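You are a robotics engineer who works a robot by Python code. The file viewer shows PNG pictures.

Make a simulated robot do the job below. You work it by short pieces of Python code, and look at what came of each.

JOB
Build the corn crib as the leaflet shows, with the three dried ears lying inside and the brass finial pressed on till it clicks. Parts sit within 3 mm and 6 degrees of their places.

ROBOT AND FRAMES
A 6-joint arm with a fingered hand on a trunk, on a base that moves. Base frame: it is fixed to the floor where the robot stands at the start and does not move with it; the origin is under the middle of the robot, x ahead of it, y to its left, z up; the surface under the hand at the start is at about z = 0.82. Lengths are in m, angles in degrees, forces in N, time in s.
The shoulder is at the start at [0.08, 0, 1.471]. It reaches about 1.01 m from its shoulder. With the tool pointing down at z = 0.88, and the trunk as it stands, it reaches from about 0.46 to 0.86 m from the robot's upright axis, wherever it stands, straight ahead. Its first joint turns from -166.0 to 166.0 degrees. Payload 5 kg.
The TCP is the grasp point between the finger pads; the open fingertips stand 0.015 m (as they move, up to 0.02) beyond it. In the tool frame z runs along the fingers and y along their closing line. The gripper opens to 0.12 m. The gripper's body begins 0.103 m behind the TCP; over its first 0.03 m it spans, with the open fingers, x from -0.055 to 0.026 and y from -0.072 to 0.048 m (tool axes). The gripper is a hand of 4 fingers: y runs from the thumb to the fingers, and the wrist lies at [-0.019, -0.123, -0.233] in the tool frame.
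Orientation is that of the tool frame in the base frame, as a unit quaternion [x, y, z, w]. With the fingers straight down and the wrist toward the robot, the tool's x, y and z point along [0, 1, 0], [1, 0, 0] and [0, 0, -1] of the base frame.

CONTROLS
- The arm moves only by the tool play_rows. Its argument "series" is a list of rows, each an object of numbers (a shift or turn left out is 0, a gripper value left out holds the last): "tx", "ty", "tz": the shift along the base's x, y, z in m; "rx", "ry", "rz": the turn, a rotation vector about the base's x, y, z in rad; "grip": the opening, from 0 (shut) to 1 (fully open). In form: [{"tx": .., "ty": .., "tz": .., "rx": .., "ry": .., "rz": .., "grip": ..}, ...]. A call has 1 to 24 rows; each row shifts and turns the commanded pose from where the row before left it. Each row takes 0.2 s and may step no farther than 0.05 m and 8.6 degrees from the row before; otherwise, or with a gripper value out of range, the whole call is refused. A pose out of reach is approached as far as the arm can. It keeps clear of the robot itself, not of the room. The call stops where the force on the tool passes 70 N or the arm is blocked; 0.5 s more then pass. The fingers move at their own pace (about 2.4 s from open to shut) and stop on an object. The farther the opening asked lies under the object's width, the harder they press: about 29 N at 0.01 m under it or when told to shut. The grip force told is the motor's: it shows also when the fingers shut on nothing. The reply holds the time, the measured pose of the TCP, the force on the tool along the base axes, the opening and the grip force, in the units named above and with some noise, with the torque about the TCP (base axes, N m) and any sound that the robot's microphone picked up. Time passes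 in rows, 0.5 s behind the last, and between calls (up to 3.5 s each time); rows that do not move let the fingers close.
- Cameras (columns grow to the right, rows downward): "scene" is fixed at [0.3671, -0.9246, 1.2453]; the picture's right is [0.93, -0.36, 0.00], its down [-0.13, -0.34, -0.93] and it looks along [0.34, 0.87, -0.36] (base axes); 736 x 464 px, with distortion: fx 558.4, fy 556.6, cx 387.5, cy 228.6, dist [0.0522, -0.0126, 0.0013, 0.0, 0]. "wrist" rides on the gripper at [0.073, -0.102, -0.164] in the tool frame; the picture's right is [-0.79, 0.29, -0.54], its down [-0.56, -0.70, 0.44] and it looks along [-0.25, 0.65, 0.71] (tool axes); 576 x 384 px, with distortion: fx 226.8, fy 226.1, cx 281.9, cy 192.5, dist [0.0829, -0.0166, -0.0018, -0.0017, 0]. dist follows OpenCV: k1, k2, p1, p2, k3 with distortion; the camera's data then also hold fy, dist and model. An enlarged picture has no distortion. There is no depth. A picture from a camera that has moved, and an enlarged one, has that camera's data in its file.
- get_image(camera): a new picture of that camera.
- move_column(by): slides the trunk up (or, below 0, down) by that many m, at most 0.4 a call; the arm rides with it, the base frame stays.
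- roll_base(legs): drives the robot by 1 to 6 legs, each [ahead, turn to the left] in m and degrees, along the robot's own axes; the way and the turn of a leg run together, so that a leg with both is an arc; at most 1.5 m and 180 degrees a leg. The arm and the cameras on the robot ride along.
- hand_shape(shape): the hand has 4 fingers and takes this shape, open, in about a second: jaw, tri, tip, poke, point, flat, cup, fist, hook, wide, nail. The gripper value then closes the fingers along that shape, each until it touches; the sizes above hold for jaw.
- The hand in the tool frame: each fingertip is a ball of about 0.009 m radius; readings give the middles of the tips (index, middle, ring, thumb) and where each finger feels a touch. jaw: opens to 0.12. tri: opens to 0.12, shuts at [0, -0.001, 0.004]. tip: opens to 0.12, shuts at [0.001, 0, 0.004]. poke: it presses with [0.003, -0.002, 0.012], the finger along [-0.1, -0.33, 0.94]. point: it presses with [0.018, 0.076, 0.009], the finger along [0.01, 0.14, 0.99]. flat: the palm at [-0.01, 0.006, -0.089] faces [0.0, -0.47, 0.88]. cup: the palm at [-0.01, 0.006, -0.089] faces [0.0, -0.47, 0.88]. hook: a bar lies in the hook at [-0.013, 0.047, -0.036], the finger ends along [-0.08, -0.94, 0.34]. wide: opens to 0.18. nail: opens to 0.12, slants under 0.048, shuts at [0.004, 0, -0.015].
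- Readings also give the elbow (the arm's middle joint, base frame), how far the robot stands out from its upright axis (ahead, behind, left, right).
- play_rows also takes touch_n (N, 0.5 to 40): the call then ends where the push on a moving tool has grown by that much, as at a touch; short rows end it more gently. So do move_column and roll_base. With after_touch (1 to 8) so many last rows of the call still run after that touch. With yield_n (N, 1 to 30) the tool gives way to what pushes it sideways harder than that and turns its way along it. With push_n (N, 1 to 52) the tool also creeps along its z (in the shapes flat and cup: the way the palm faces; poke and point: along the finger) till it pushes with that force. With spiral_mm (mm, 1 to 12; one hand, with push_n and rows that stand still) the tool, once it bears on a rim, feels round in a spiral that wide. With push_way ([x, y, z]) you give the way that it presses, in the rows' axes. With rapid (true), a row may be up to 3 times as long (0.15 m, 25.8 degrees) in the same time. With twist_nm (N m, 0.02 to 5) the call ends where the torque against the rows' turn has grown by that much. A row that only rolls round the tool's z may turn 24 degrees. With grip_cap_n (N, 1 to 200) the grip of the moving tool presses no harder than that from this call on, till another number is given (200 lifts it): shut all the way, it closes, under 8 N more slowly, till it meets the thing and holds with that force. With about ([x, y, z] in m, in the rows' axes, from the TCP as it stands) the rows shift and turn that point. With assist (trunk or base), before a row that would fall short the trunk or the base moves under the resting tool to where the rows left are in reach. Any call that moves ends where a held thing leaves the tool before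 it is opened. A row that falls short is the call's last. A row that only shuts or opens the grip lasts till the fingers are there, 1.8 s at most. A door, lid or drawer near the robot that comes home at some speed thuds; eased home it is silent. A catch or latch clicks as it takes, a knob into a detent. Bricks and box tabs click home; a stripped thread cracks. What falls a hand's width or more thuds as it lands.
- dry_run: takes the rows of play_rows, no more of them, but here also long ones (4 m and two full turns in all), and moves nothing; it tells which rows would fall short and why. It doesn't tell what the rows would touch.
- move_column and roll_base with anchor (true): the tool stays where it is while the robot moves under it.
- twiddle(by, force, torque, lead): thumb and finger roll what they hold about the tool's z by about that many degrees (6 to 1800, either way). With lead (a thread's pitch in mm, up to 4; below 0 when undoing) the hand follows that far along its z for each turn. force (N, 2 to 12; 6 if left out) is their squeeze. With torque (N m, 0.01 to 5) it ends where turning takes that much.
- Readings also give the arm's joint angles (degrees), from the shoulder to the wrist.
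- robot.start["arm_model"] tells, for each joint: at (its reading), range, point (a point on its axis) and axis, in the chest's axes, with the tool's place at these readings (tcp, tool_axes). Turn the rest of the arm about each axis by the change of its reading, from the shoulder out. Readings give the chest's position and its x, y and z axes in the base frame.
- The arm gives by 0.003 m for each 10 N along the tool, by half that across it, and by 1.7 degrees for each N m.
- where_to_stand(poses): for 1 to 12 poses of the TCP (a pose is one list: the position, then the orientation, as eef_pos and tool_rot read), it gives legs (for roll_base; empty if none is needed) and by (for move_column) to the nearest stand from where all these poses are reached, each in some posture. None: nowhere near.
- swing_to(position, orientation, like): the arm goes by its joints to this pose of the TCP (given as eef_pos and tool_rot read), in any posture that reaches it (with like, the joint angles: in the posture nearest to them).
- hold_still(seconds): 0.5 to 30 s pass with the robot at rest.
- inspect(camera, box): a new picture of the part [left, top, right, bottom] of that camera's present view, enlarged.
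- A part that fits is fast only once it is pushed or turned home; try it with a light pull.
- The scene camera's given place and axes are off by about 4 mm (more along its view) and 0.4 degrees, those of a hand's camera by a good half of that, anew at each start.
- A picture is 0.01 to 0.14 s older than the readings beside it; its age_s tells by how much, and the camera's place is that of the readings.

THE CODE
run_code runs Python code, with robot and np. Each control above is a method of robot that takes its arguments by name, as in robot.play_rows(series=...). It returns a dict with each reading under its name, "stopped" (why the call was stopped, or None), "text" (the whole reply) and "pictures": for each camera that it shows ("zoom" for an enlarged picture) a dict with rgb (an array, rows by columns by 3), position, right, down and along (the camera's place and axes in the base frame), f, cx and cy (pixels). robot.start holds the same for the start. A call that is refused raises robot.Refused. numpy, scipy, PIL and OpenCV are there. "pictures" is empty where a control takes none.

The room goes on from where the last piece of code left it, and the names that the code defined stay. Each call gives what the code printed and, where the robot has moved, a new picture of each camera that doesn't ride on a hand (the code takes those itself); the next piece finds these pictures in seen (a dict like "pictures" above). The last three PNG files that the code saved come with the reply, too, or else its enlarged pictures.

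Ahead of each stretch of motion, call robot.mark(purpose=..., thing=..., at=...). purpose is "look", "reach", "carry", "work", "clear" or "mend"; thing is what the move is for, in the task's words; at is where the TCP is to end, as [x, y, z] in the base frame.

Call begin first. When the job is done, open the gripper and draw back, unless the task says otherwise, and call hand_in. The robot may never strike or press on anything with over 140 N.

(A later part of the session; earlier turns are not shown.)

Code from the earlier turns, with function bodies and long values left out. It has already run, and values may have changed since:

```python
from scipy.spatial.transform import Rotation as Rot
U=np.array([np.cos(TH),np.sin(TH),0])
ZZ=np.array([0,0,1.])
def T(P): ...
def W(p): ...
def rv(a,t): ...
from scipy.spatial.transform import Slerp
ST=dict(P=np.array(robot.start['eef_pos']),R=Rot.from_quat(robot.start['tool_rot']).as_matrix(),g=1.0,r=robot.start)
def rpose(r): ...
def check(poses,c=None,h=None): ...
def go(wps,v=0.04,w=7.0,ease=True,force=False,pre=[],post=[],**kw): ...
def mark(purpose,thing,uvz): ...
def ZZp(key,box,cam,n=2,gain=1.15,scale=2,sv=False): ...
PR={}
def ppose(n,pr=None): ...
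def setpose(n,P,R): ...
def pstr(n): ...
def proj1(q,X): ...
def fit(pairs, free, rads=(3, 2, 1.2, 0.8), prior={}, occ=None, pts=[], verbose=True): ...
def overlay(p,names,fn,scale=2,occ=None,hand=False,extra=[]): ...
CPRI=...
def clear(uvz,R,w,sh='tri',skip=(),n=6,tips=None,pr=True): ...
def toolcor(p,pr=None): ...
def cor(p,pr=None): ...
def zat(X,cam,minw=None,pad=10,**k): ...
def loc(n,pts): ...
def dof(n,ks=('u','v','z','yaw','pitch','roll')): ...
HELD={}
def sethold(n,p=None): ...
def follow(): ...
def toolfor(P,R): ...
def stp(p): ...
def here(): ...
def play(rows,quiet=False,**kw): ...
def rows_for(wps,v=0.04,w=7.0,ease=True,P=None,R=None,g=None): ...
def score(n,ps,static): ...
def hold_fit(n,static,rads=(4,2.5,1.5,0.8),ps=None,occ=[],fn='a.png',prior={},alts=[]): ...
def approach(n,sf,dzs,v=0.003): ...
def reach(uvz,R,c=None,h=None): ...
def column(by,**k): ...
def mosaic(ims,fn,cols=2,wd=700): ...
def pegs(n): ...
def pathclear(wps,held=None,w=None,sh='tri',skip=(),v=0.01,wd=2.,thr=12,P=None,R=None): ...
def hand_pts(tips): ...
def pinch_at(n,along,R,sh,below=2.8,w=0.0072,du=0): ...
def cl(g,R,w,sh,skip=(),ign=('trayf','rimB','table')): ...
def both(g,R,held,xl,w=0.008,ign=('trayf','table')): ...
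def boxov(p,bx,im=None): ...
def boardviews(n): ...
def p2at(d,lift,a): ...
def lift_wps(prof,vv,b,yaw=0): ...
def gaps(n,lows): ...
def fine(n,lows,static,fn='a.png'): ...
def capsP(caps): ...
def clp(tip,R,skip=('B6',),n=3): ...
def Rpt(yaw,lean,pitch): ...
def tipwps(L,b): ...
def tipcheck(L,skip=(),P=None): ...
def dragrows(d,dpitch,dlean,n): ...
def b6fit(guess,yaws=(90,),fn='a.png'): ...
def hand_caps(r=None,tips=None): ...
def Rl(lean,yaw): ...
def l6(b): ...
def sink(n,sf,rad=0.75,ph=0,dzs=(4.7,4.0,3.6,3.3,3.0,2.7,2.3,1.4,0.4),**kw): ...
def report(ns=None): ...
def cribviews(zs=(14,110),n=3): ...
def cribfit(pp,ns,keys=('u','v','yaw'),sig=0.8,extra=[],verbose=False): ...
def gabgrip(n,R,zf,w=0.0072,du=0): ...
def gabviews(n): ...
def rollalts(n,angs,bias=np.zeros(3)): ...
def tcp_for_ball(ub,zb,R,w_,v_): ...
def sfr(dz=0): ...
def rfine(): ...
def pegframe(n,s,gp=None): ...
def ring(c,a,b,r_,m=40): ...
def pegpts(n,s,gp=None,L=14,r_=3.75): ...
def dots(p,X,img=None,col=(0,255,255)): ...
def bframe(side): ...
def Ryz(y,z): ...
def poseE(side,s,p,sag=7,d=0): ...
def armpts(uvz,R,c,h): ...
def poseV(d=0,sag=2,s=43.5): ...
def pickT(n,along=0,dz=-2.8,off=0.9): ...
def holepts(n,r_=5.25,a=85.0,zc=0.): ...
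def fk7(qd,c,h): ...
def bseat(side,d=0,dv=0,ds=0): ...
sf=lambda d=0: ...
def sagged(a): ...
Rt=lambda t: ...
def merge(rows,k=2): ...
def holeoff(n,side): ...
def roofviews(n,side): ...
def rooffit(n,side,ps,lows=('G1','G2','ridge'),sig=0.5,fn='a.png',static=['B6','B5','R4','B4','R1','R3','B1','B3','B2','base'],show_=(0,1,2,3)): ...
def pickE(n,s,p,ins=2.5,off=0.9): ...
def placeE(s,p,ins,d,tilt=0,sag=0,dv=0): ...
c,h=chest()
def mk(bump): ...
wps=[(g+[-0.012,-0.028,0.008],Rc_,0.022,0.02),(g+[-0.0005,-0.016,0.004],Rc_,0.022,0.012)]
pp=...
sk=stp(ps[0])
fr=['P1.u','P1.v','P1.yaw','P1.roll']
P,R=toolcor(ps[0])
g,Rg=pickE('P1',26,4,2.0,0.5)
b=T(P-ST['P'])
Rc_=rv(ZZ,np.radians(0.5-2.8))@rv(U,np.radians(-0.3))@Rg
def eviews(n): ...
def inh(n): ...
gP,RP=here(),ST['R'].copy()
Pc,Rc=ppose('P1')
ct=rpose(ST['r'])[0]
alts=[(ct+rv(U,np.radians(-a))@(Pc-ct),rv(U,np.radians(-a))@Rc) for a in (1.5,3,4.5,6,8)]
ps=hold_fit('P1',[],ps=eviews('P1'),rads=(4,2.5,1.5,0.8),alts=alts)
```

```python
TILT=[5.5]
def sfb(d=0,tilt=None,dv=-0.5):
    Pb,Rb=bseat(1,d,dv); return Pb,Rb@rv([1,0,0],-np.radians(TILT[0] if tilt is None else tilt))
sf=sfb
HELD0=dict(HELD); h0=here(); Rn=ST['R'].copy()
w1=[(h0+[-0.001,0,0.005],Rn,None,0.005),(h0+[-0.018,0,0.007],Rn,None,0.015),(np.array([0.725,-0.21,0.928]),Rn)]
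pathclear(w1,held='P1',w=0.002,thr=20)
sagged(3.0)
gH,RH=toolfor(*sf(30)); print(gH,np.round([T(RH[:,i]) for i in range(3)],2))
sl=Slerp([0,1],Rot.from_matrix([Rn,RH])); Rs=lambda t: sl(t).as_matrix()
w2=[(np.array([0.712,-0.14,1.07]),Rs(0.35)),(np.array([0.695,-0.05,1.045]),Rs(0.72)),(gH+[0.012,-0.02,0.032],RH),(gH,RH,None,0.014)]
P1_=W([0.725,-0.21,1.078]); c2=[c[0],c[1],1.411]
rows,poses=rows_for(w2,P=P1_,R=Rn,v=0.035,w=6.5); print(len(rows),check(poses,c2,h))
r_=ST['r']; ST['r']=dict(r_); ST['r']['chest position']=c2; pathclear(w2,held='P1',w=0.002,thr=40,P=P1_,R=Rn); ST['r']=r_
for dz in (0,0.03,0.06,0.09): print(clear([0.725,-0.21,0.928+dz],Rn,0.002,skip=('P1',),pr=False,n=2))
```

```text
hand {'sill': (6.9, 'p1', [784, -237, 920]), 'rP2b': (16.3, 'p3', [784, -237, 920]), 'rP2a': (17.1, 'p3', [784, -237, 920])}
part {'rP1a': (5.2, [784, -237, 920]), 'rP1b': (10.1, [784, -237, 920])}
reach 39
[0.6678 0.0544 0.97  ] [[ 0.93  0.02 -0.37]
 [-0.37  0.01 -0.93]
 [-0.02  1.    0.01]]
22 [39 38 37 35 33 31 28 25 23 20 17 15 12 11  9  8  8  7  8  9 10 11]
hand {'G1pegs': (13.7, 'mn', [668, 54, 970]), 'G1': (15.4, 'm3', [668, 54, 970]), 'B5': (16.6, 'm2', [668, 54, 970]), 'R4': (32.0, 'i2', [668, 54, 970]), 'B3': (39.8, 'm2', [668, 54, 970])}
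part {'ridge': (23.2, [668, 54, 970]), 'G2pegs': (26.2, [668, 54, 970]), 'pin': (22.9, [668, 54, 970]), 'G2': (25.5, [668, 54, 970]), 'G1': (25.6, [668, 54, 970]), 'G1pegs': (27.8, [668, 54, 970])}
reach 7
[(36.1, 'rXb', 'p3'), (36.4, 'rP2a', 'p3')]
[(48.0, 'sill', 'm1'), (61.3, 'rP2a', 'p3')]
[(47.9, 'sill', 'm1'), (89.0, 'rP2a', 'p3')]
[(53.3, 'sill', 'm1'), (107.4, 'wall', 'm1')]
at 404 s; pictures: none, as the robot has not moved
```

```python
r=go(w1)
if not r['stopped']:
    r=column(0.17)
    w2=[(np.array([0.712,-0.14,1.08]),Rs(0.35)),(np.array([0.695,-0.05,1.05]),Rs(0.72)),(gH+[0.012,-0.02,0.032],RH),(gH,RH,None,0.014)]
    rows,poses=rows_for(w2,v=0.035,w=6.5); print(len(rows),check(poses))
    k=11
    r=play(rows[:k]); rest=rows[k:]
    if not r['stopped']:
        follow(); ps=hold_fit('P1',[],ps=eviews('P1'),rads=(4,2.5,1.5,0.8),alts=rollalts('P1',(-6,-3,3))); inh('P1')
```

```text
t 405.8 uvz [ 0.7255 -0.2108  0.9283] err [ 0.5 -0.8  0.3] [ 0.09  0.08 -0.69] F [-0.8  0.  -0.8] M [-0.09  0.    0.  ] w 0.0 gf 29.0 
    touch: [[0.0118, 0.002, 0.004], [-0.0104, 0.0026, 0.004], -, [0.0005, -0.003, 0.0046]]
t 408.4 uvz [ 0.7254 -0.211   1.0965] err [ 0.4 -1.  -1.5] [ 0.24 -0.11 -0.52] F [ 0.  -0.4 -0.3] M [-0.09  0.05  0.01] w 0.0011 gf 29.3 
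    touch: [[0.01, 0.004, 0.0044], [-0.0089, 0.0026, 0.0039], -, [0.0011, -0.0034, 0.0035]]
[0.0506, -0.1931, 1.4308]
22 [39 38 37 36 34 31 29 26 23 21 18 16 14 12 11 10  9  9 10 11 12 12]
t 411.2 uvz [ 0.7005 -0.083   1.0593] err [-0.4 -1.5 -1.2] [-0.46 -0.04 -0.63] F [-0.3 -0.9 -0.3] M [-0.11 -0.03 -0.02] w 0.0001 gf 28.8 
    touch: [[0.0107, 0.0034, 0.0038], [-0.0098, 0.0022, 0.0037], -, [0.0014, -0.0034, 0.0024]]
score (np.float64(0.87), np.float64(0.38)) P1 u 683.61 v 24.69 z 1049.69 yaw 87.34 pitch 0.34 roll 66.40 | stop [ 0.5 -0.4 -0.3  0.   0.   0. ] true-cmd [ 0.1 -1.9 -1.5]
in hand [-19.8928  -0.7595 107.974 ] [173.91 -87.8    6.57]
p 2.18 toward thumb -0.25 twist 0.47 depth i,m,t [6.9, 6.7, 6.2] s [34.6, 13.9, 25.5]
at 411 s; pictures: scene, a.png
```

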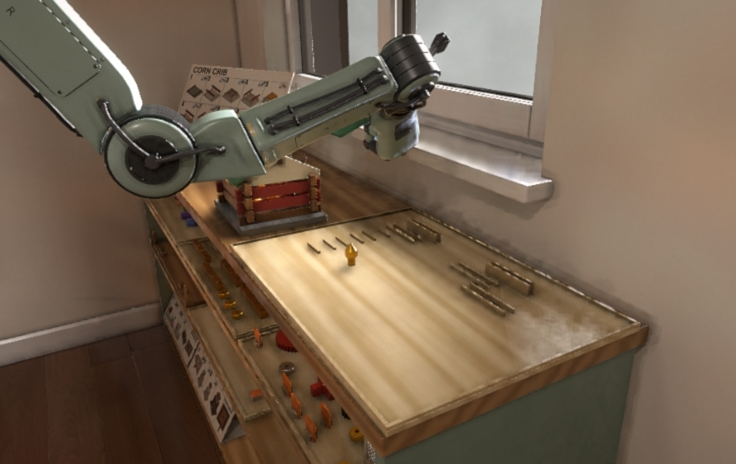

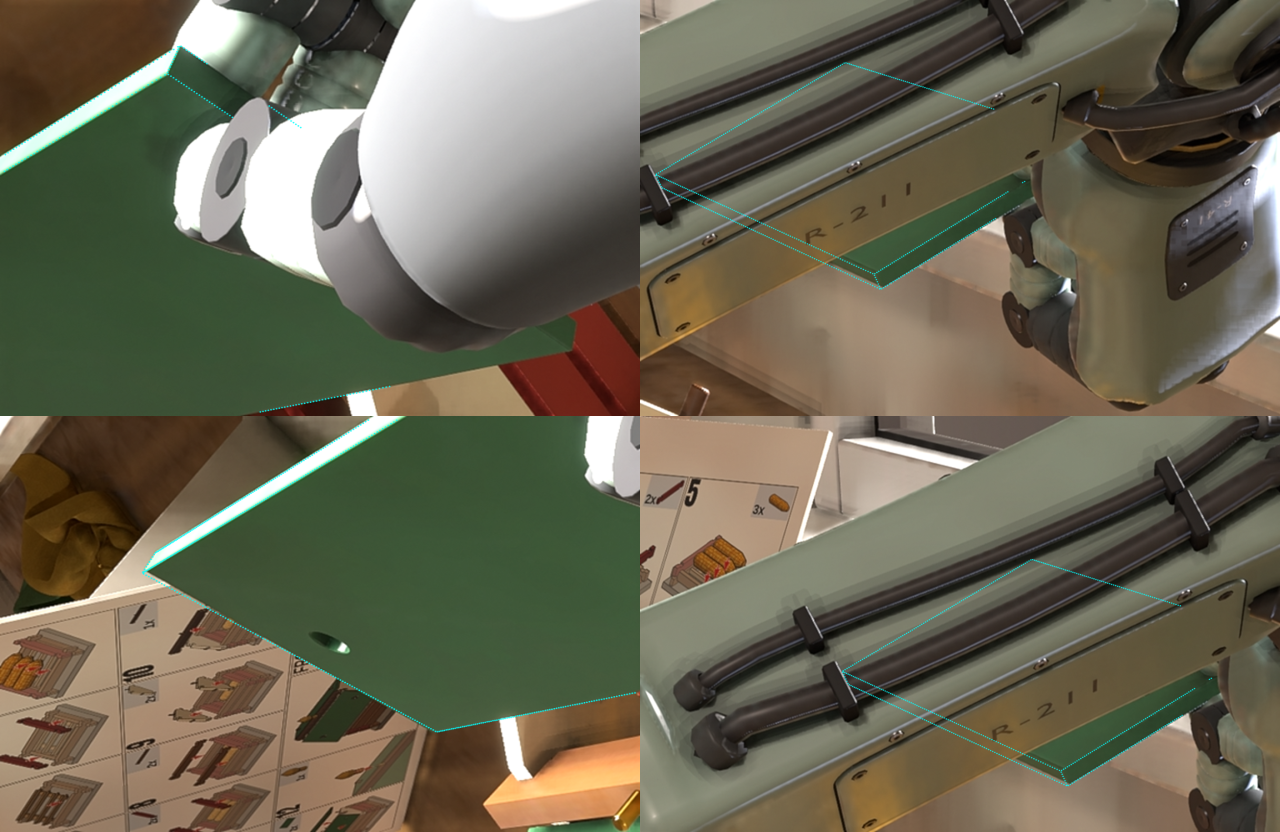

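```python
r=play(rest); follow()
STAT=['G1','G2','ridge','P2','B6','B5','R4','B3','B4','R1','R3','B1','B2','base']
pw=ZZp('w1',[0,0,576,384],'wrist',n=2); overlay(pw,STAT+['P1'],'b.png')
p=ZZp('s1',[180,90,400,240],'scene',n=3); overlay(p,STAT+['P1'],'c.png')
```

```text
t 413.9 uvz [0.6698 0.0543 0.9699] err [ 2.  -0.1 -0.1] [-0.52  0.15 -0.05] F [-0.6 -0.6 -0.1] M [-0.05 -0.02 -0.04] w 0.0009 gf 28.6 
    touch: [[0.0111, 0.0039, 0.0046], [-0.0155, 0.001, 0.0053], -, [-0.0006, -0.0033, 0.0027]]
at 414 s; pictures: scene, b.png, c.png
```

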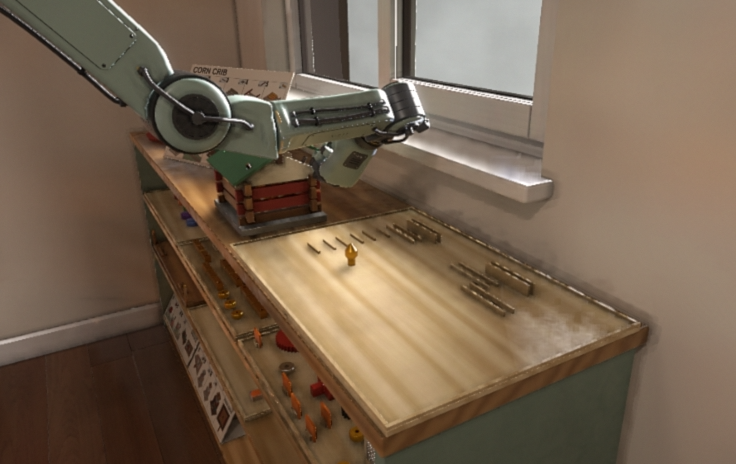

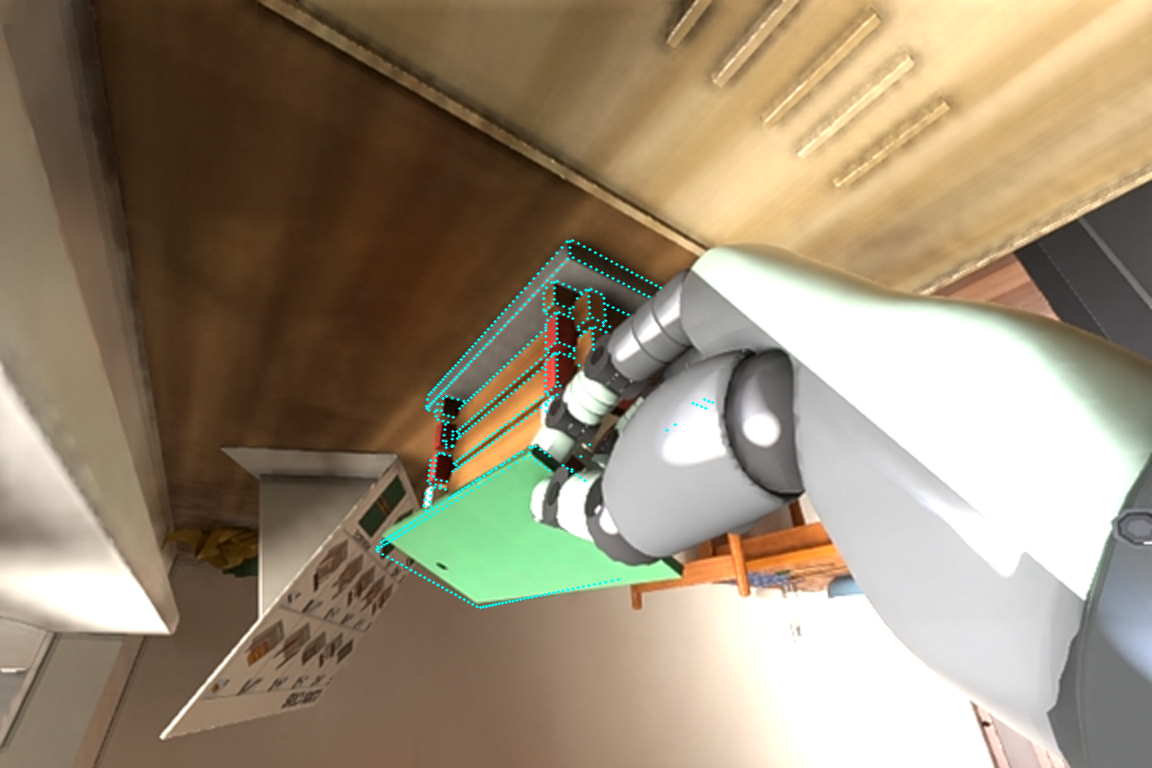

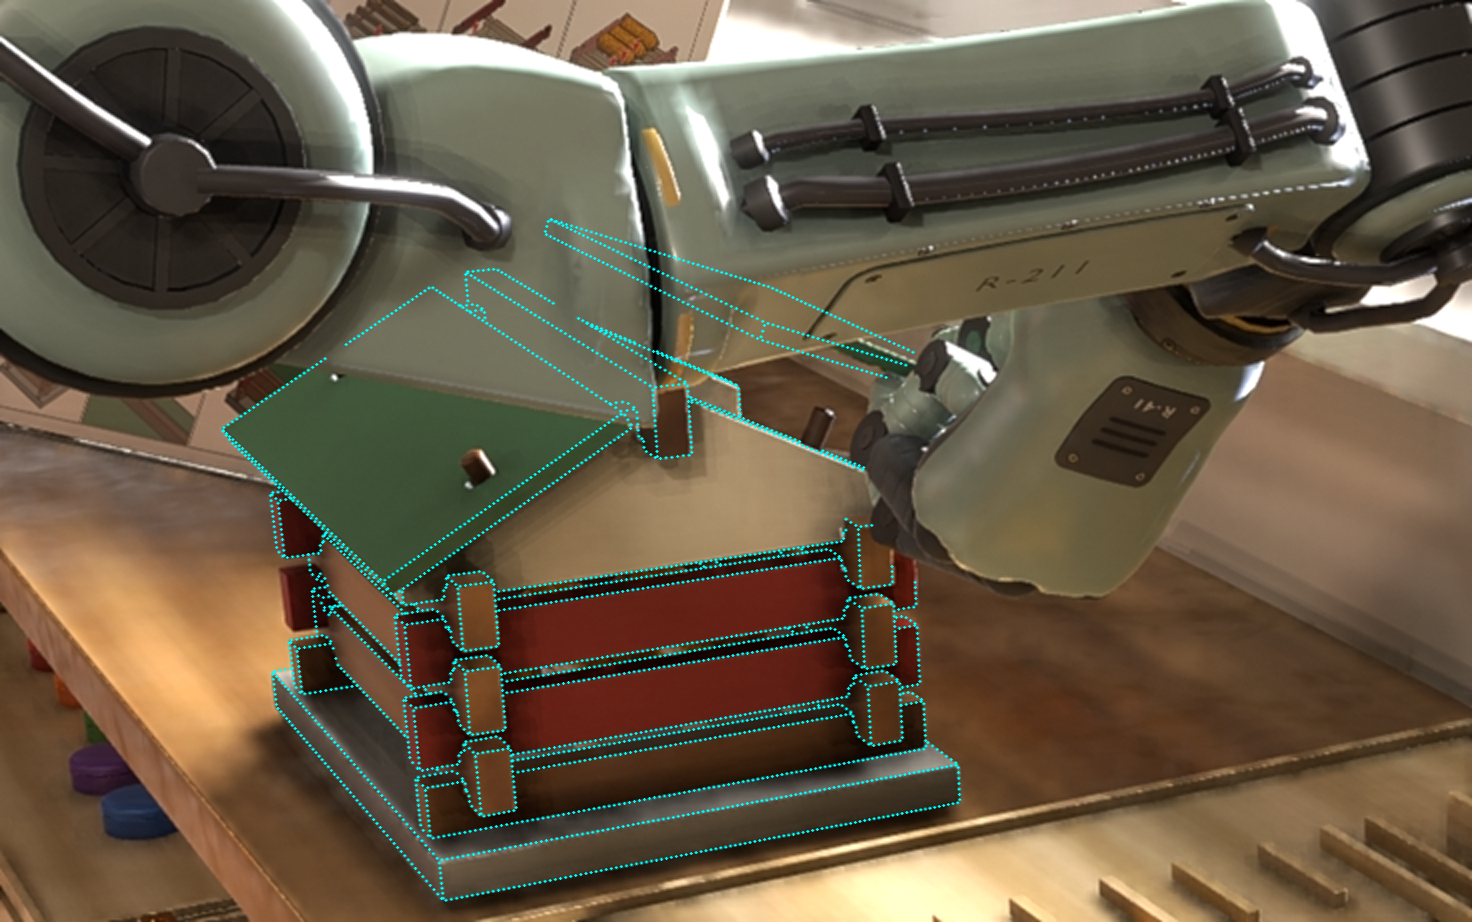

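```python
def wviews(n='P1'):
    pp=[zat(loc(n,[[x,0,z] for x in (-110,-60) for z in (15,46)]),'wrist',minw=96,n=4,pad=4),
        zat(loc(n,[[x,0,z] for x in (-110,-40) for z in (-46,-30)]),'wrist',minw=96,n=4,pad=4),
        zat(loc(n,[[x,0,z] for x in (20,110) for z in (-46,46)]),'wrist',minw=96,n=4,pad=4),
        zat(loc('base',[[x,y,z] for x in (55,92) for y in (-112,-60) for z in (-14,95)]),'wrist',minw=96,n=4,pad=2),
        zat(loc('base',[[x,y,z] for x in (55,92) for y in (50,112) for z in (-14,95)]),'wrist',minw=96,n=4,pad=2)]
    return pp
def pinchoff(n='P1'):
    P,R=HELD['P'],HELD['R']; f=np.array(ST['r']['fingertips']); d=(f[[0,1,3]]-P)@R[:,1]*1000; print('tips from mid-plane',np.round(d,1),'mid',round((d[:2].mean()+d[2])/2,2))
def wfit(n='P1',starts=((0,0),),rads=(3,2,1.2,0.8)):
    pp=wviews(n); sk=stp(pp[0])
    for k in sk: PR[k]=0.
    fit([(p,STAT) for p in pp[3:]],sk,rads=(3,1.8,1.0),prior={k:CPRI[k] for k in sk},occ=[n],verbose=False)
    Pt,Rt=toolcor(pp[0]); best=None; c_=np.array([0,0,0.004])
    for ax,ay in starts:
        S_=rv([1,0,0],np.radians(ax))@rv([0,1,0],np.radians(ay)); setpose(n,Pt+Rt@(c_+S_@(HELD['P']-c_)),Rt@S_@HELD['R'])
        fit([(p,[n]) for p in pp[:3]],dof(n),rads=rads,prior={k:(PR[k],s) for k,s in zip(dof(n),(4,4,4,4,4,6))},verbose=False)
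        sc=score(n,pp[:3],[])
        if best is None or sc>best[0]: best=(sc,{k:PR[k] for k in dof(n)})
    PR.update(best[1]); print('score',best[0],pstr(n),'stop',np.round([PR[k] for k in sk],2),'true-cmd',np.round(T(Pt-ST['P'])*1000,1)); sethold(n,pp[0]); inh(n); pinchoff(n); o=holeoff(n,1)
    Xp=np.vstack([pegpts(g_,-1,r_=4.0) for g_ in ('G1','G2')])
    sc_=zat(loc('G1',[[x,y,z] for x in (-100,0) for y in (-25,25) for z in (10,70)]),'scene',pad=1,n=4,minw=90)
    mosaic([dots(p,np.vstack([holepts(n),Xp]),overlay(p,[n]+STAT,None)) for p in pp+[sc_]],'a.png'); return pp,o
pp,o=wfit(starts=[(0,0),(0,2),(0,-2),(-1.5,2),(-1.5,-2),(0,3.5),(0,-3.5)])
```

```text
score 0.97 P1 u 649.74 v 162.05 z 976.80 yaw 89.14 pitch 2.89 roll 117.02 stop [ 1.09 -2.59  0.93  0.01 -0.22 -0.2 ] true-cmd [ 3.1 -2.7  0.8]
in hand [-20.1444   2.1361 110.6864] [145.44 -86.38  40.12]
p 2.77 toward thumb -2.33 twist 5.5 depth i,m,t [6.8, 3.7, 3.4] s [37.1, 11.4, 26.1]
tips from mid-plane [-7.2 -8.4 10.5] mid 1.33
hole-peg (down-slope, along, above): near [ 1.43 -0.87 33.24] far [ 3.56 -3.23 24.53] tilt 1.06
at 414 s; pictures: a.png
```

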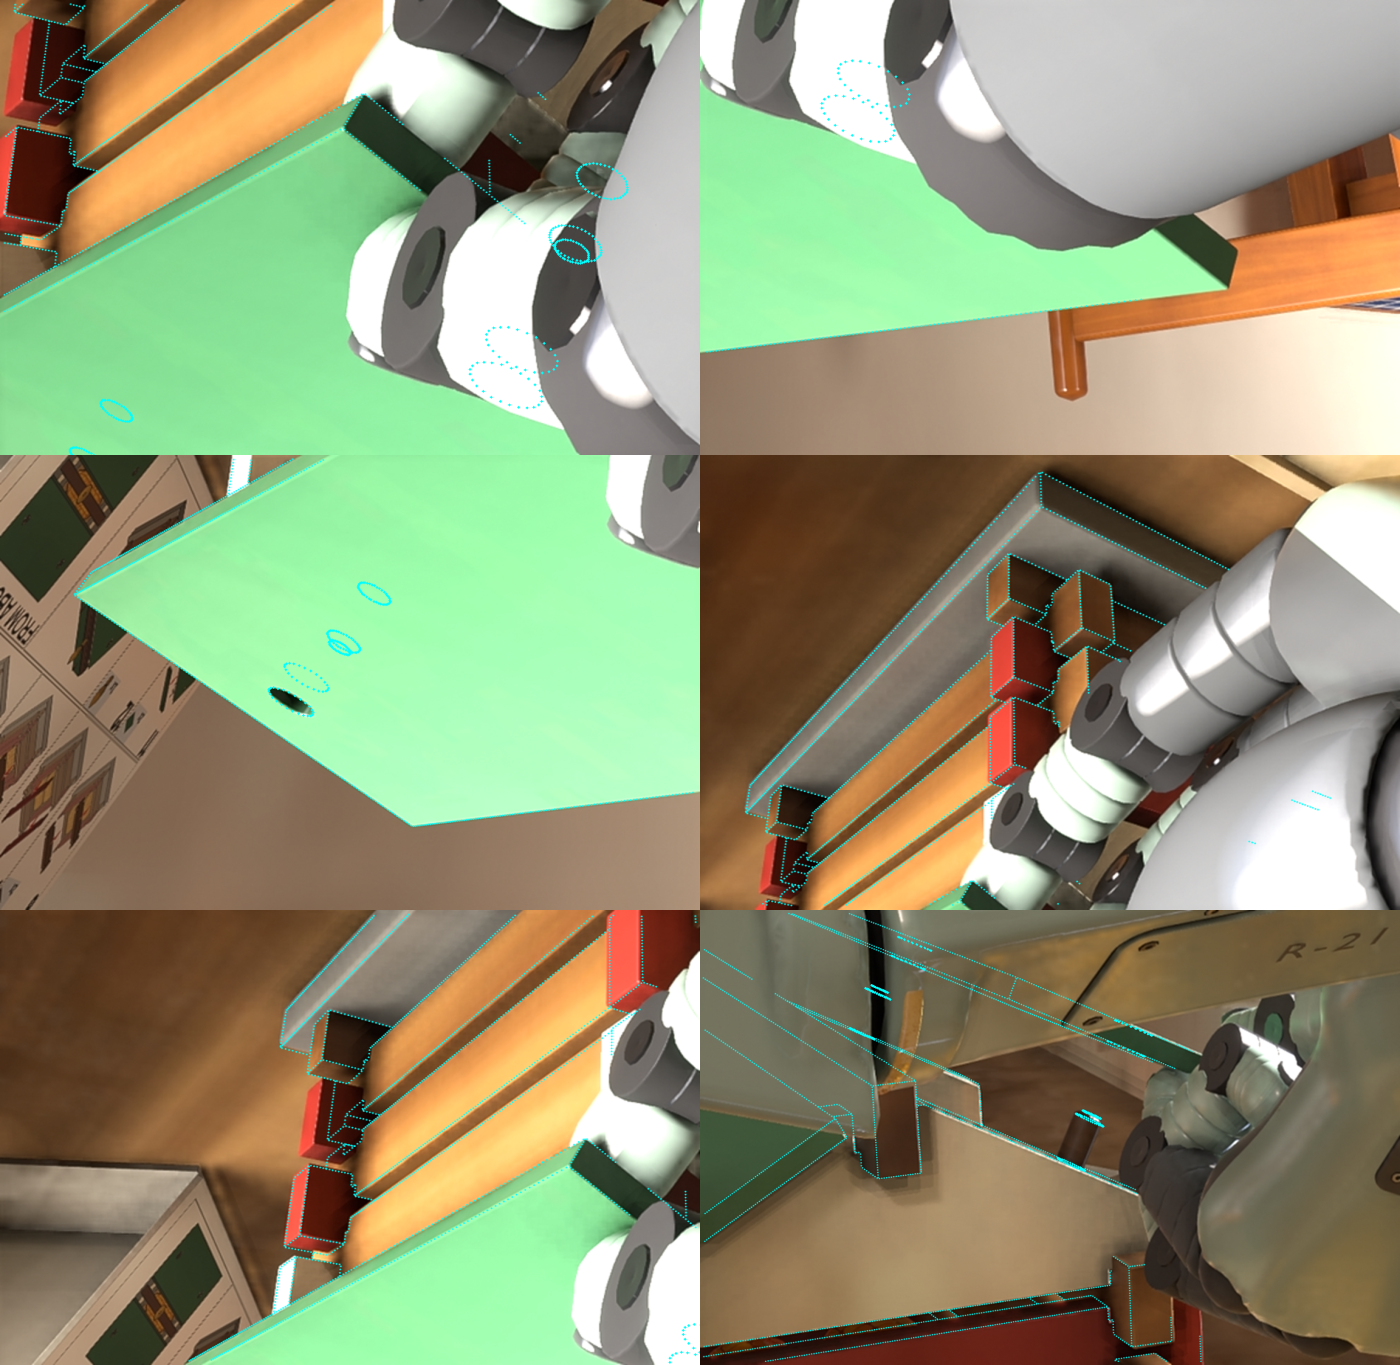

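```python
print(ST['r']['fingertips'],ST['r']['touch'])
PR['G1.v']=81.7; PR['G1.yaw']=178.2; PR['G2.v']=251.8
pz=[zat(loc(g_,[[x,y,z] for x in (-92,-55) for y in (-25,25) for z in (-25,20)]),'wrist',minw=64,n=6,pad=1) for g_ in ('G1','G2')]
sc1=zat(loc('base',[[x,y,z] for x in (-92,92) for y in (-112,-80) for z in (-14,120)]),'scene',n=4,pad=1)
sk=stp(pp[0]); ns=['B2','B3','B5','R3','R4','G1','R2','R1','G2']; fr=[n+'.'+k for n in ns for k in ('u','v','yaw')]
Pt0,Rt0=toolcor(pp[0])
fit([(p,STAT+['R2']) for p in pp[3:]+pz+[sc1]],sk+fr,rads=(1.5,0.9),prior={**{k:CPRI[k] for k in sk},**{k:(PR[k],0.25 if k.endswith('yaw') else 0.5) for k in fr}},occ=['P1'],verbose=False)
for n in ns: print(pstr(n))
Pt,Rt=toolcor(pp[0]); setpose('P1',Pt+Rt@HELD['P'],Rt@HELD['R']); print(np.round([PR[k] for k in sk],2)); holeoff('P1',1)
mosaic([overlay(p,['P1']+STAT+['R2'],None) for p in pz+[sc1]],'a.png')
```

```text
[[0.011, 0.0086, 0.0055], [-0.0148, 0.0073, 0.0037], [-0.0326, -0.0044, -0.0777], [0.0017, -0.0101, 0.0033]] [[0.0111, 0.0039, 0.0046], [-0.0155, 0.001, 0.0053], None, [-0.0006, -0.0033, 0.0027]]
B2 u 646.11 v 165.28 z 847.87 yaw 88.50 pitch -0.07 roll 0.00
B3 u 645.57 v 164.71 z 875.82 yaw 88.47 pitch 0.00 roll 0.68
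B5 u 646.69 v 165.05 z 904.02 yaw 88.32 pitch -0.02 roll 1.09
R3 u 575.54 v 81.57 z 861.89 yaw -1.39 pitch -0.07 roll 0.37
R4 u 576.03 v 81.68 z 890.12 yaw 178.57 pitch 0.10 roll -0.86
G1 u 576.88 v 81.93 z 917.80 yaw 178.39 pitch 0.08 roll 0.00
R2 u 580.34 v 251.36 z 861.83 yaw -1.63 pitch -0.06 roll -0.15
R1 u 581.01 v 251.37 z 890.15 yaw 177.92 pitch 0.12 roll -0.24
G2 u 581.23 v 251.44 z 917.90 yaw 178.23 pitch 0.10 roll 0.80
[ 1.08 -2.54  0.69  0.05 -0.09 -0.19]
hole-peg (down-slope, along, above): near [ 0.89 -2.73 32.76] far [ 3.29 -2.82 24.33] tilt 0.93
at 414 s; pictures: a.png
```

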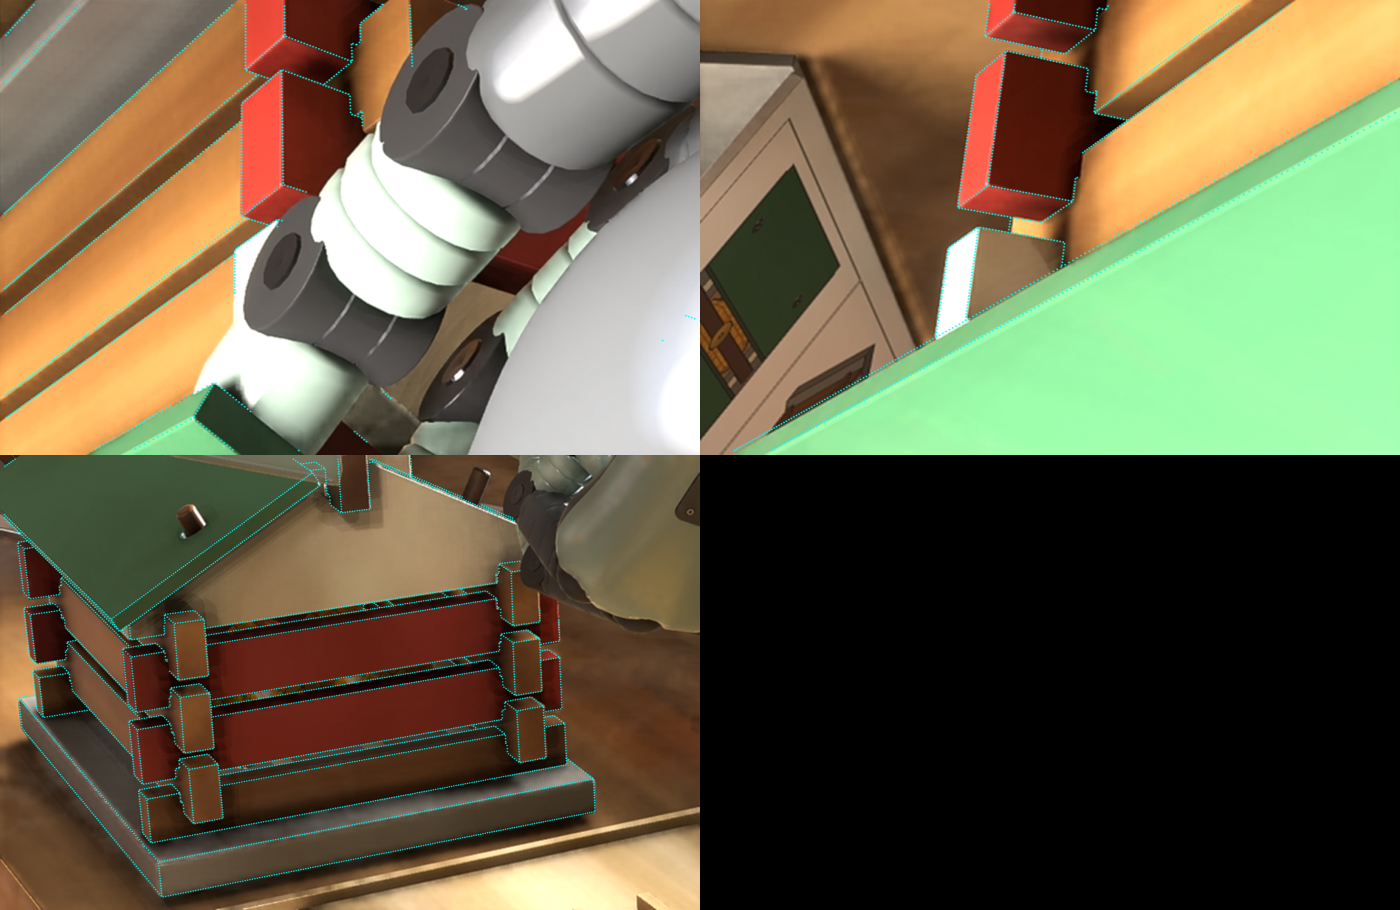

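```python
pegs('G1');pegs('G2')
def sfb(d=0,tilt=None,dv=-0.3,drop=3.0):
    # d: height of the near hole; the far hole is lower by drop
    Pb,Rb=bseat(1,d-drop/2,dv); return Pb,Rb@rv([0,0,1],-drop/170)@rv([1,0,0],-np.radians(TILT[0] if tilt is None else tilt))
sf=sfb; TILT[0]=4.5
keep={k:PR[k] for k in dof('P1')}; setpose('P1',*sf(10)); holeoff('P1',1); PR.update(keep)
ft=np.array(ST['r']['fingertips']); ft2=ft+np.array([[0,0.0035,0],[0,0.0035,0],[0,0,0],[0,-0.0035,0]])
for d in (20,12,10,8,6):
    g,R=toolfor(*sf(d)); print(d,clear(g,R,0,skip=('P1',),pr=False,n=2,tips=ft),clear(g,R,0,skip=('P1',),pr=False,n=2,tips=ft2),reach(g,R))
r=approach('P1',sf,(25,20.5),v=0.003)
pp,o=wfit(starts=[(0,0),(0,1),(0,-1)])
```

```text
hole-peg (down-slope, along, above): near [ 0.   -0.35 10.  ] far [-0.   -0.25  7.  ] tilt 4.5
20 [(9.8, 'G1pegs', 'mn'), (9.9, 'B5', 'm2')] [(7.5, 'B5', 'm2'), (9.2, 'G1pegs', 'mn')] (15, [-7, 32, 58, 57, -100, 106])
12 [(5.1, 'B5', 'm2'), (7.0, 'G1', 'in')] [(3.5, 'B5', 'm2'), (4.7, 'G1', 'in')] (15, [-7, 32, 58, 57, -99, 105])
10 [(4.1, 'B5', 'm2'), (5.6, 'G1', 'in')] [(2.9, 'B5', 'm2'), (3.7, 'G1', 'in')] (15, [-7, 32, 58, 57, -99, 105])
8 [(3.4, 'B5', 'm2'), (4.5, 'G1', 'in')] [(1.9, 'G1', 'in'), (2.2, 'B5', 'm3')] (15, [-7, 32, 58, 57, -99, 105])
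6 [(2.9, 'B5', 'm2'), (3.2, 'G1', 'in')] [(0.7, 'G1', 'in'), (1.4, 'B5', 'm3')] (15, [-7, 31, 58, 57, -99, 105])
t 415.4 uvz [0.663  0.0559 0.9599] err [ 1.  -1.3 -0.2] [-0.56  0.28 -0.04] F [ 0.3  0.5 -0.9] M [-0.05 -0.    0.02] w 0.0002 gf 28.5 
    touch: [[0.0119, 0.0032, 0.0044], [-0.0107, 0.0017, 0.0051], -, [0.0001, -0.0029, 0.0032]]
score 0.67 P1 u 646.67 v 165.97 z 968.49 yaw 87.43 pitch 1.06 roll 113.20 stop [ 2.04 -1.14  0.76  0.05 -0.1  -0.16] true-cmd [ 3.1 -2.5  0.6]
in hand [-16.7972   1.6835 111.6822] [160.88 -85.2   24.19]
p 4.37 toward thumb -1.96 twist 4.99 depth i,m,t [5.3, 4.1, 3.0] s [36.7, 15.0, 25.9]
tips from mid-plane [-7.8 -9.1 10.4] mid 0.98
hole-peg (down-slope, along, above): near [ 0.95  0.98 20.5 ] far [ 5.36  1.05 19.15] tilt 4.85
at 415 s; pictures: scene, a.png
```

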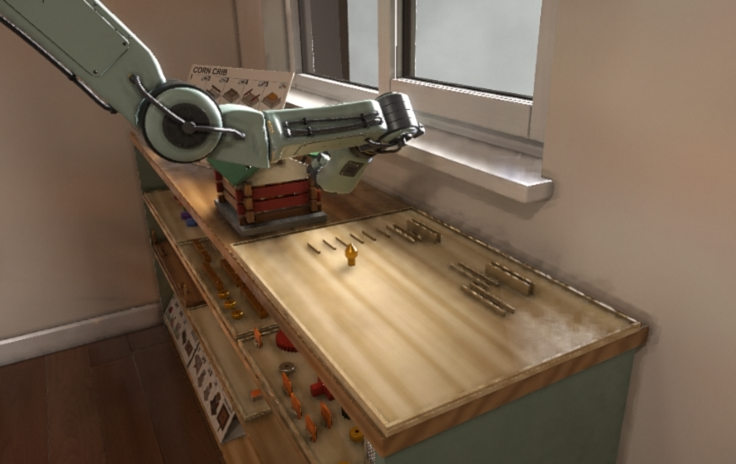

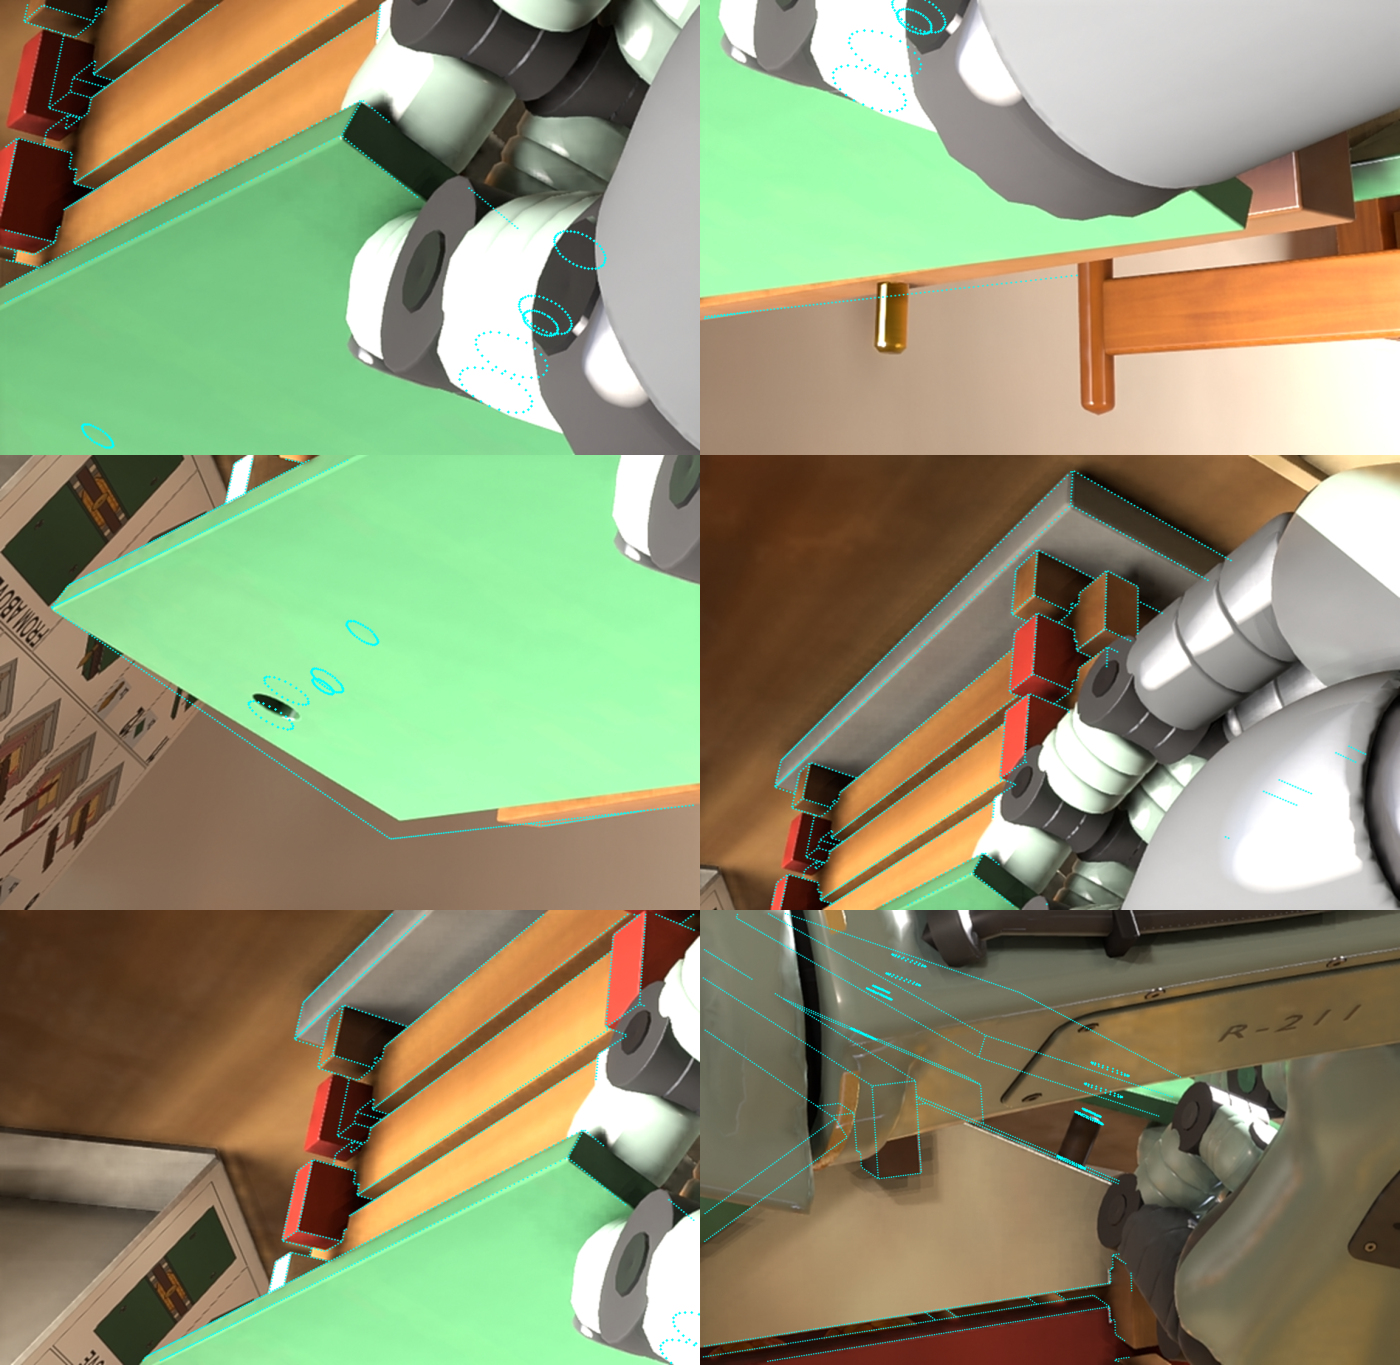

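```python
from scipy.optimize import least_squares
from scipy import ndimage as ndi
def gmask(p):
    a=p['rgb'].astype(float); return (a[...,1]-np.maximum(a[...,0],a[...,2]))/(a.sum(2)/3+20)
def ginit(n,pp,Pt,Rt):
    # pull the ridge-side and far edges of the top face onto the green outline
    best=None; c_=np.array([0,0,0.004]); M=[(ndi.gaussian_filter(gmask(p),1.0)>0.12).astype(float) for p in pp[:3]]; M=[ndi.gaussian_filter(m,3) for m in M]
    t=np.linspace(0,1,25); ins=[];out=[]
    for a,b_,nr in (((-105,-46),(105,-46),(0,-1)),((110,-42),(110,42),(3.5,0)),((-105,46),(105,46),(0,1))):
        q=np.outer(1-t,a)+np.outer(t,b_); y=2.9 if nr[1]<=0 else -2.9
        ins.append(np.c_[q[:,0]-1.2*nr[0],np.full(25,y),q[:,1]-1.2*nr[1]]); out.append(np.c_[q[:,0]+1.2*nr[0],np.full(25,y),q[:,1]+1.2*nr[1]])
    ins=np.vstack(ins)/1000; out=np.vstack(out)/1000; cs=[cor(p) for p in pp[:3]]
    for ax in np.arange(-4,3.1,0.5):
      for ay in np.arange(-3,3.1,0.5):
        for az in (-6,-4,-2,0,2,4,6):
            S_=Rot.from_euler('xyz',[ax,ay,az],degrees=True).as_matrix(); P_,R_=Pt+Rt@(c_+S_@(HELD['P']-c_)),Rt@S_@HELD['R']; sc=0
            for q,m in zip(cs,M):
                a=proj1(q,P_+ins@R_.T); b_=proj1(q,P_+out@R_.T); sc+=(ndi.map_coordinates(m,a.T[::-1],order=1,mode='nearest')-ndi.map_coordinates(m,b_.T[::-1],order=1,mode='nearest')).sum()
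            if best is None or sc>best[0]: best=(sc,P_,R_,(ax,ay,az))
    print('init',round(best[0],1),best[3]); setpose(n,best[1],best[2])
def wfit(n='P1',pp=None):
    pp=pp or wviews(n); sk=stp(pp[0])
    for k in sk: PR[k]=0.
    fit([(p,STAT+['R2']) for p in pp[3:]],sk,rads=(3,1.8,1.0),prior={k:CPRI[k] for k in sk},occ=[n],verbose=False)
    Pt,Rt=toolcor(pp[0]); ginit(n,pp,Pt,Rt)
    fit([(p,[n]) for p in pp[:3]],dof(n),rads=(1.5,1.0,0.7),prior={k:(PR[k],s) for k,s in zip(dof(n),(1.5,1.5,1.5,2,2,3))},verbose=False)
    print('score',score(n,pp[:3],[]),pstr(n),'stop',np.round([PR[k] for k in sk],2),'true-cmd',np.round(T(Pt-ST['P'])*1000,1)); sethold(n,pp[0]); inh(n); pinchoff(n); o=holeoff(n,1)
    Xp=np.vstack([pegpts(g_,-1,r_=4.0) for g_ in ('G1','G2')])
    sc_=zat(loc('G1',[[x,y,z] for x in (-100,0) for y in (-25,25) for z in (10,70)]),'scene',pad=1,n=4,minw=90)
    mosaic([dots(p,np.vstack([holepts(n),Xp]),overlay(p,[n]+STAT,None)) for p in pp[:3]+[sc_]],'a.png'); return pp,o
pp,o=wfit(pp=pp); print(ST['r']['fingertips'])
```

```text
init 56.0 (np.float64(-0.5), np.float64(0.0), -2)
score 0.99 P1 u 646.08 v 166.04 z 966.64 yaw 87.38 pitch 1.11 roll 110.44 stop [ 2.05 -1.18  0.81  0.04 -0.12 -0.18] true-cmd [ 3.1 -2.5  0.6]
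in hand [-16.8086   3.6706 111.7243] [158.12 -85.15  24.2 ]
p 4.42 toward thumb -1.99 twist 2.24 depth i,m,t [5.2, 4.0, 2.9] s [36.3, 14.6, 26.4]
tips from mid-plane [-7.6 -7.8 11.1] mid 1.68
hole-peg (down-slope, along, above): near [ 1.19  1.04 18.61] far [ 5.81  1.1  17.21] tilt 7.61
[[0.011, 0.0091, 0.0042], [-0.0108, 0.0084, 0.0047], [-0.0326, -0.0044, -0.0777], [0.0017, -0.0101, 0.0033]]
at 415 s; pictures: a.png
```

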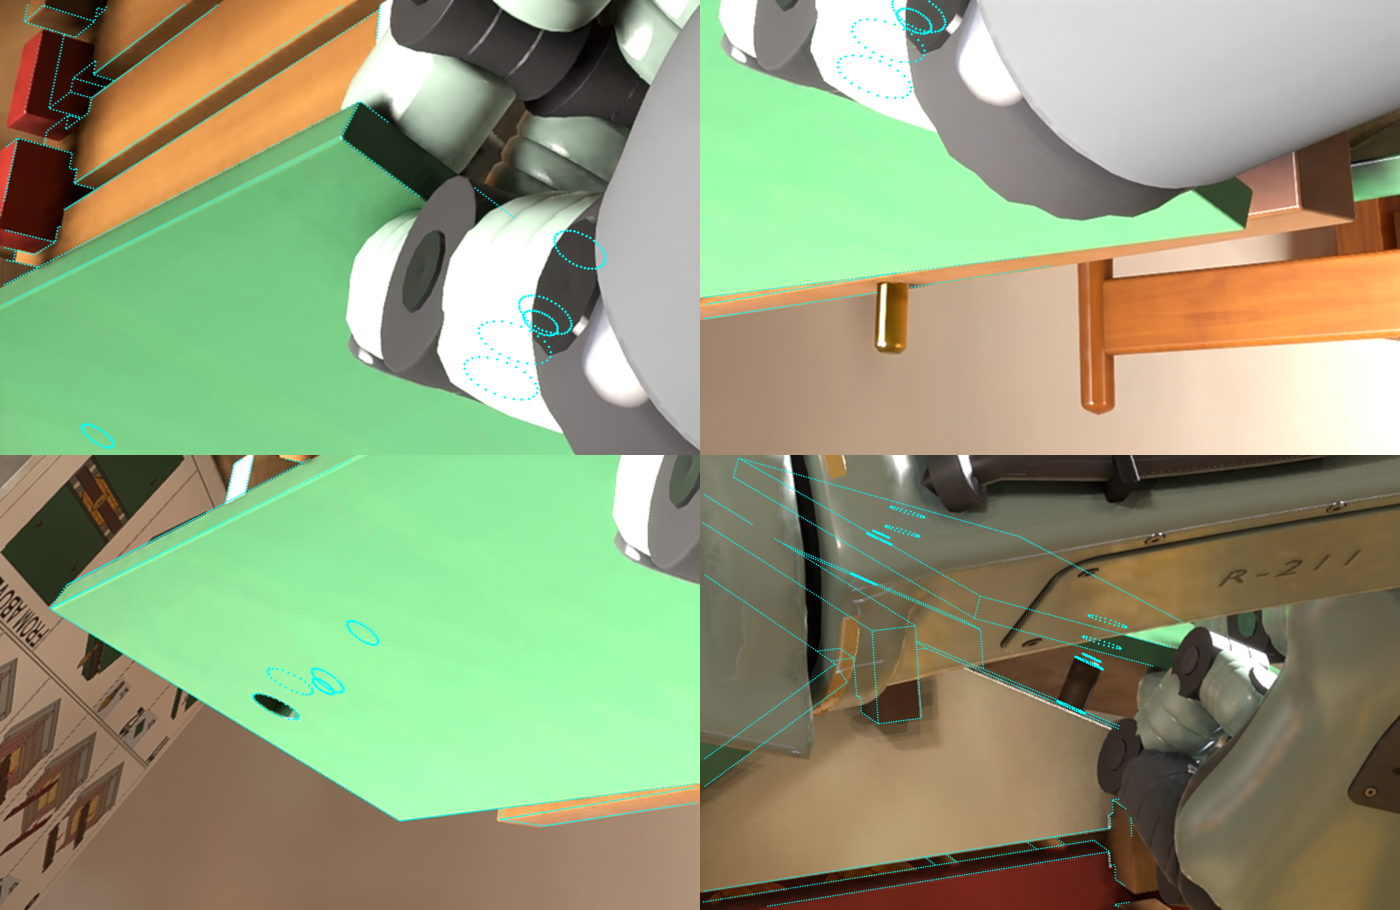

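```python
TILT[0]=6.0
sf=lambda d=0: sfb(d,drop=3.0)
r=approach('P1',sf,(18.8,),v=0.003)
pp,o=wfit(); print(ST['r']['fingertips'])
```

```text
t 416.2 uvz [0.663  0.0558 0.9606] err [ 1.6 -0.7  0.5] [-0.71  0.04 -0.21] F [0.8 0.1 0.2] M [-0.07 -0.02 -0.04] w 0.0002 gf 29.0 
    touch: [[0.0123, 0.0028, 0.005], [-0.0118, 0.0022, 0.0049], -, [0.001, -0.0032, 0.0028]]
init 69.4 (np.float64(0.0), np.float64(0.0), 0)
score 0.99 P1 u 642.51 v 165.31 z 967.00 yaw 88.81 pitch 1.02 roll 111.87 stop [ 1.14 -1.43 -0.21  0.02 -0.11 -0.11] true-cmd [ 2.7 -2.1  0.3]
in hand [-16.8506   3.653  111.866 ] [158.8  -85.18  23.52]
p 4.42 toward thumb -1.92 twist 2.25 depth i,m,t [5.0, 3.8, 2.8] s [36.4, 14.6, 26.4]
tips from mid-plane [-7.5 -7.7 11.2] mid 1.78
hole-peg (down-slope, along, above): near [-0.17  0.2  18.15] far [ 0.58  0.3  14.97] tilt 6.18
[[0.011, 0.0091, 0.0042], [-0.0108, 0.0084, 0.0047], [-0.0326, -0.0044, -0.0777], [0.0017, -0.0101, 0.0033]]
at 416 s; pictures: scene, a.png
```

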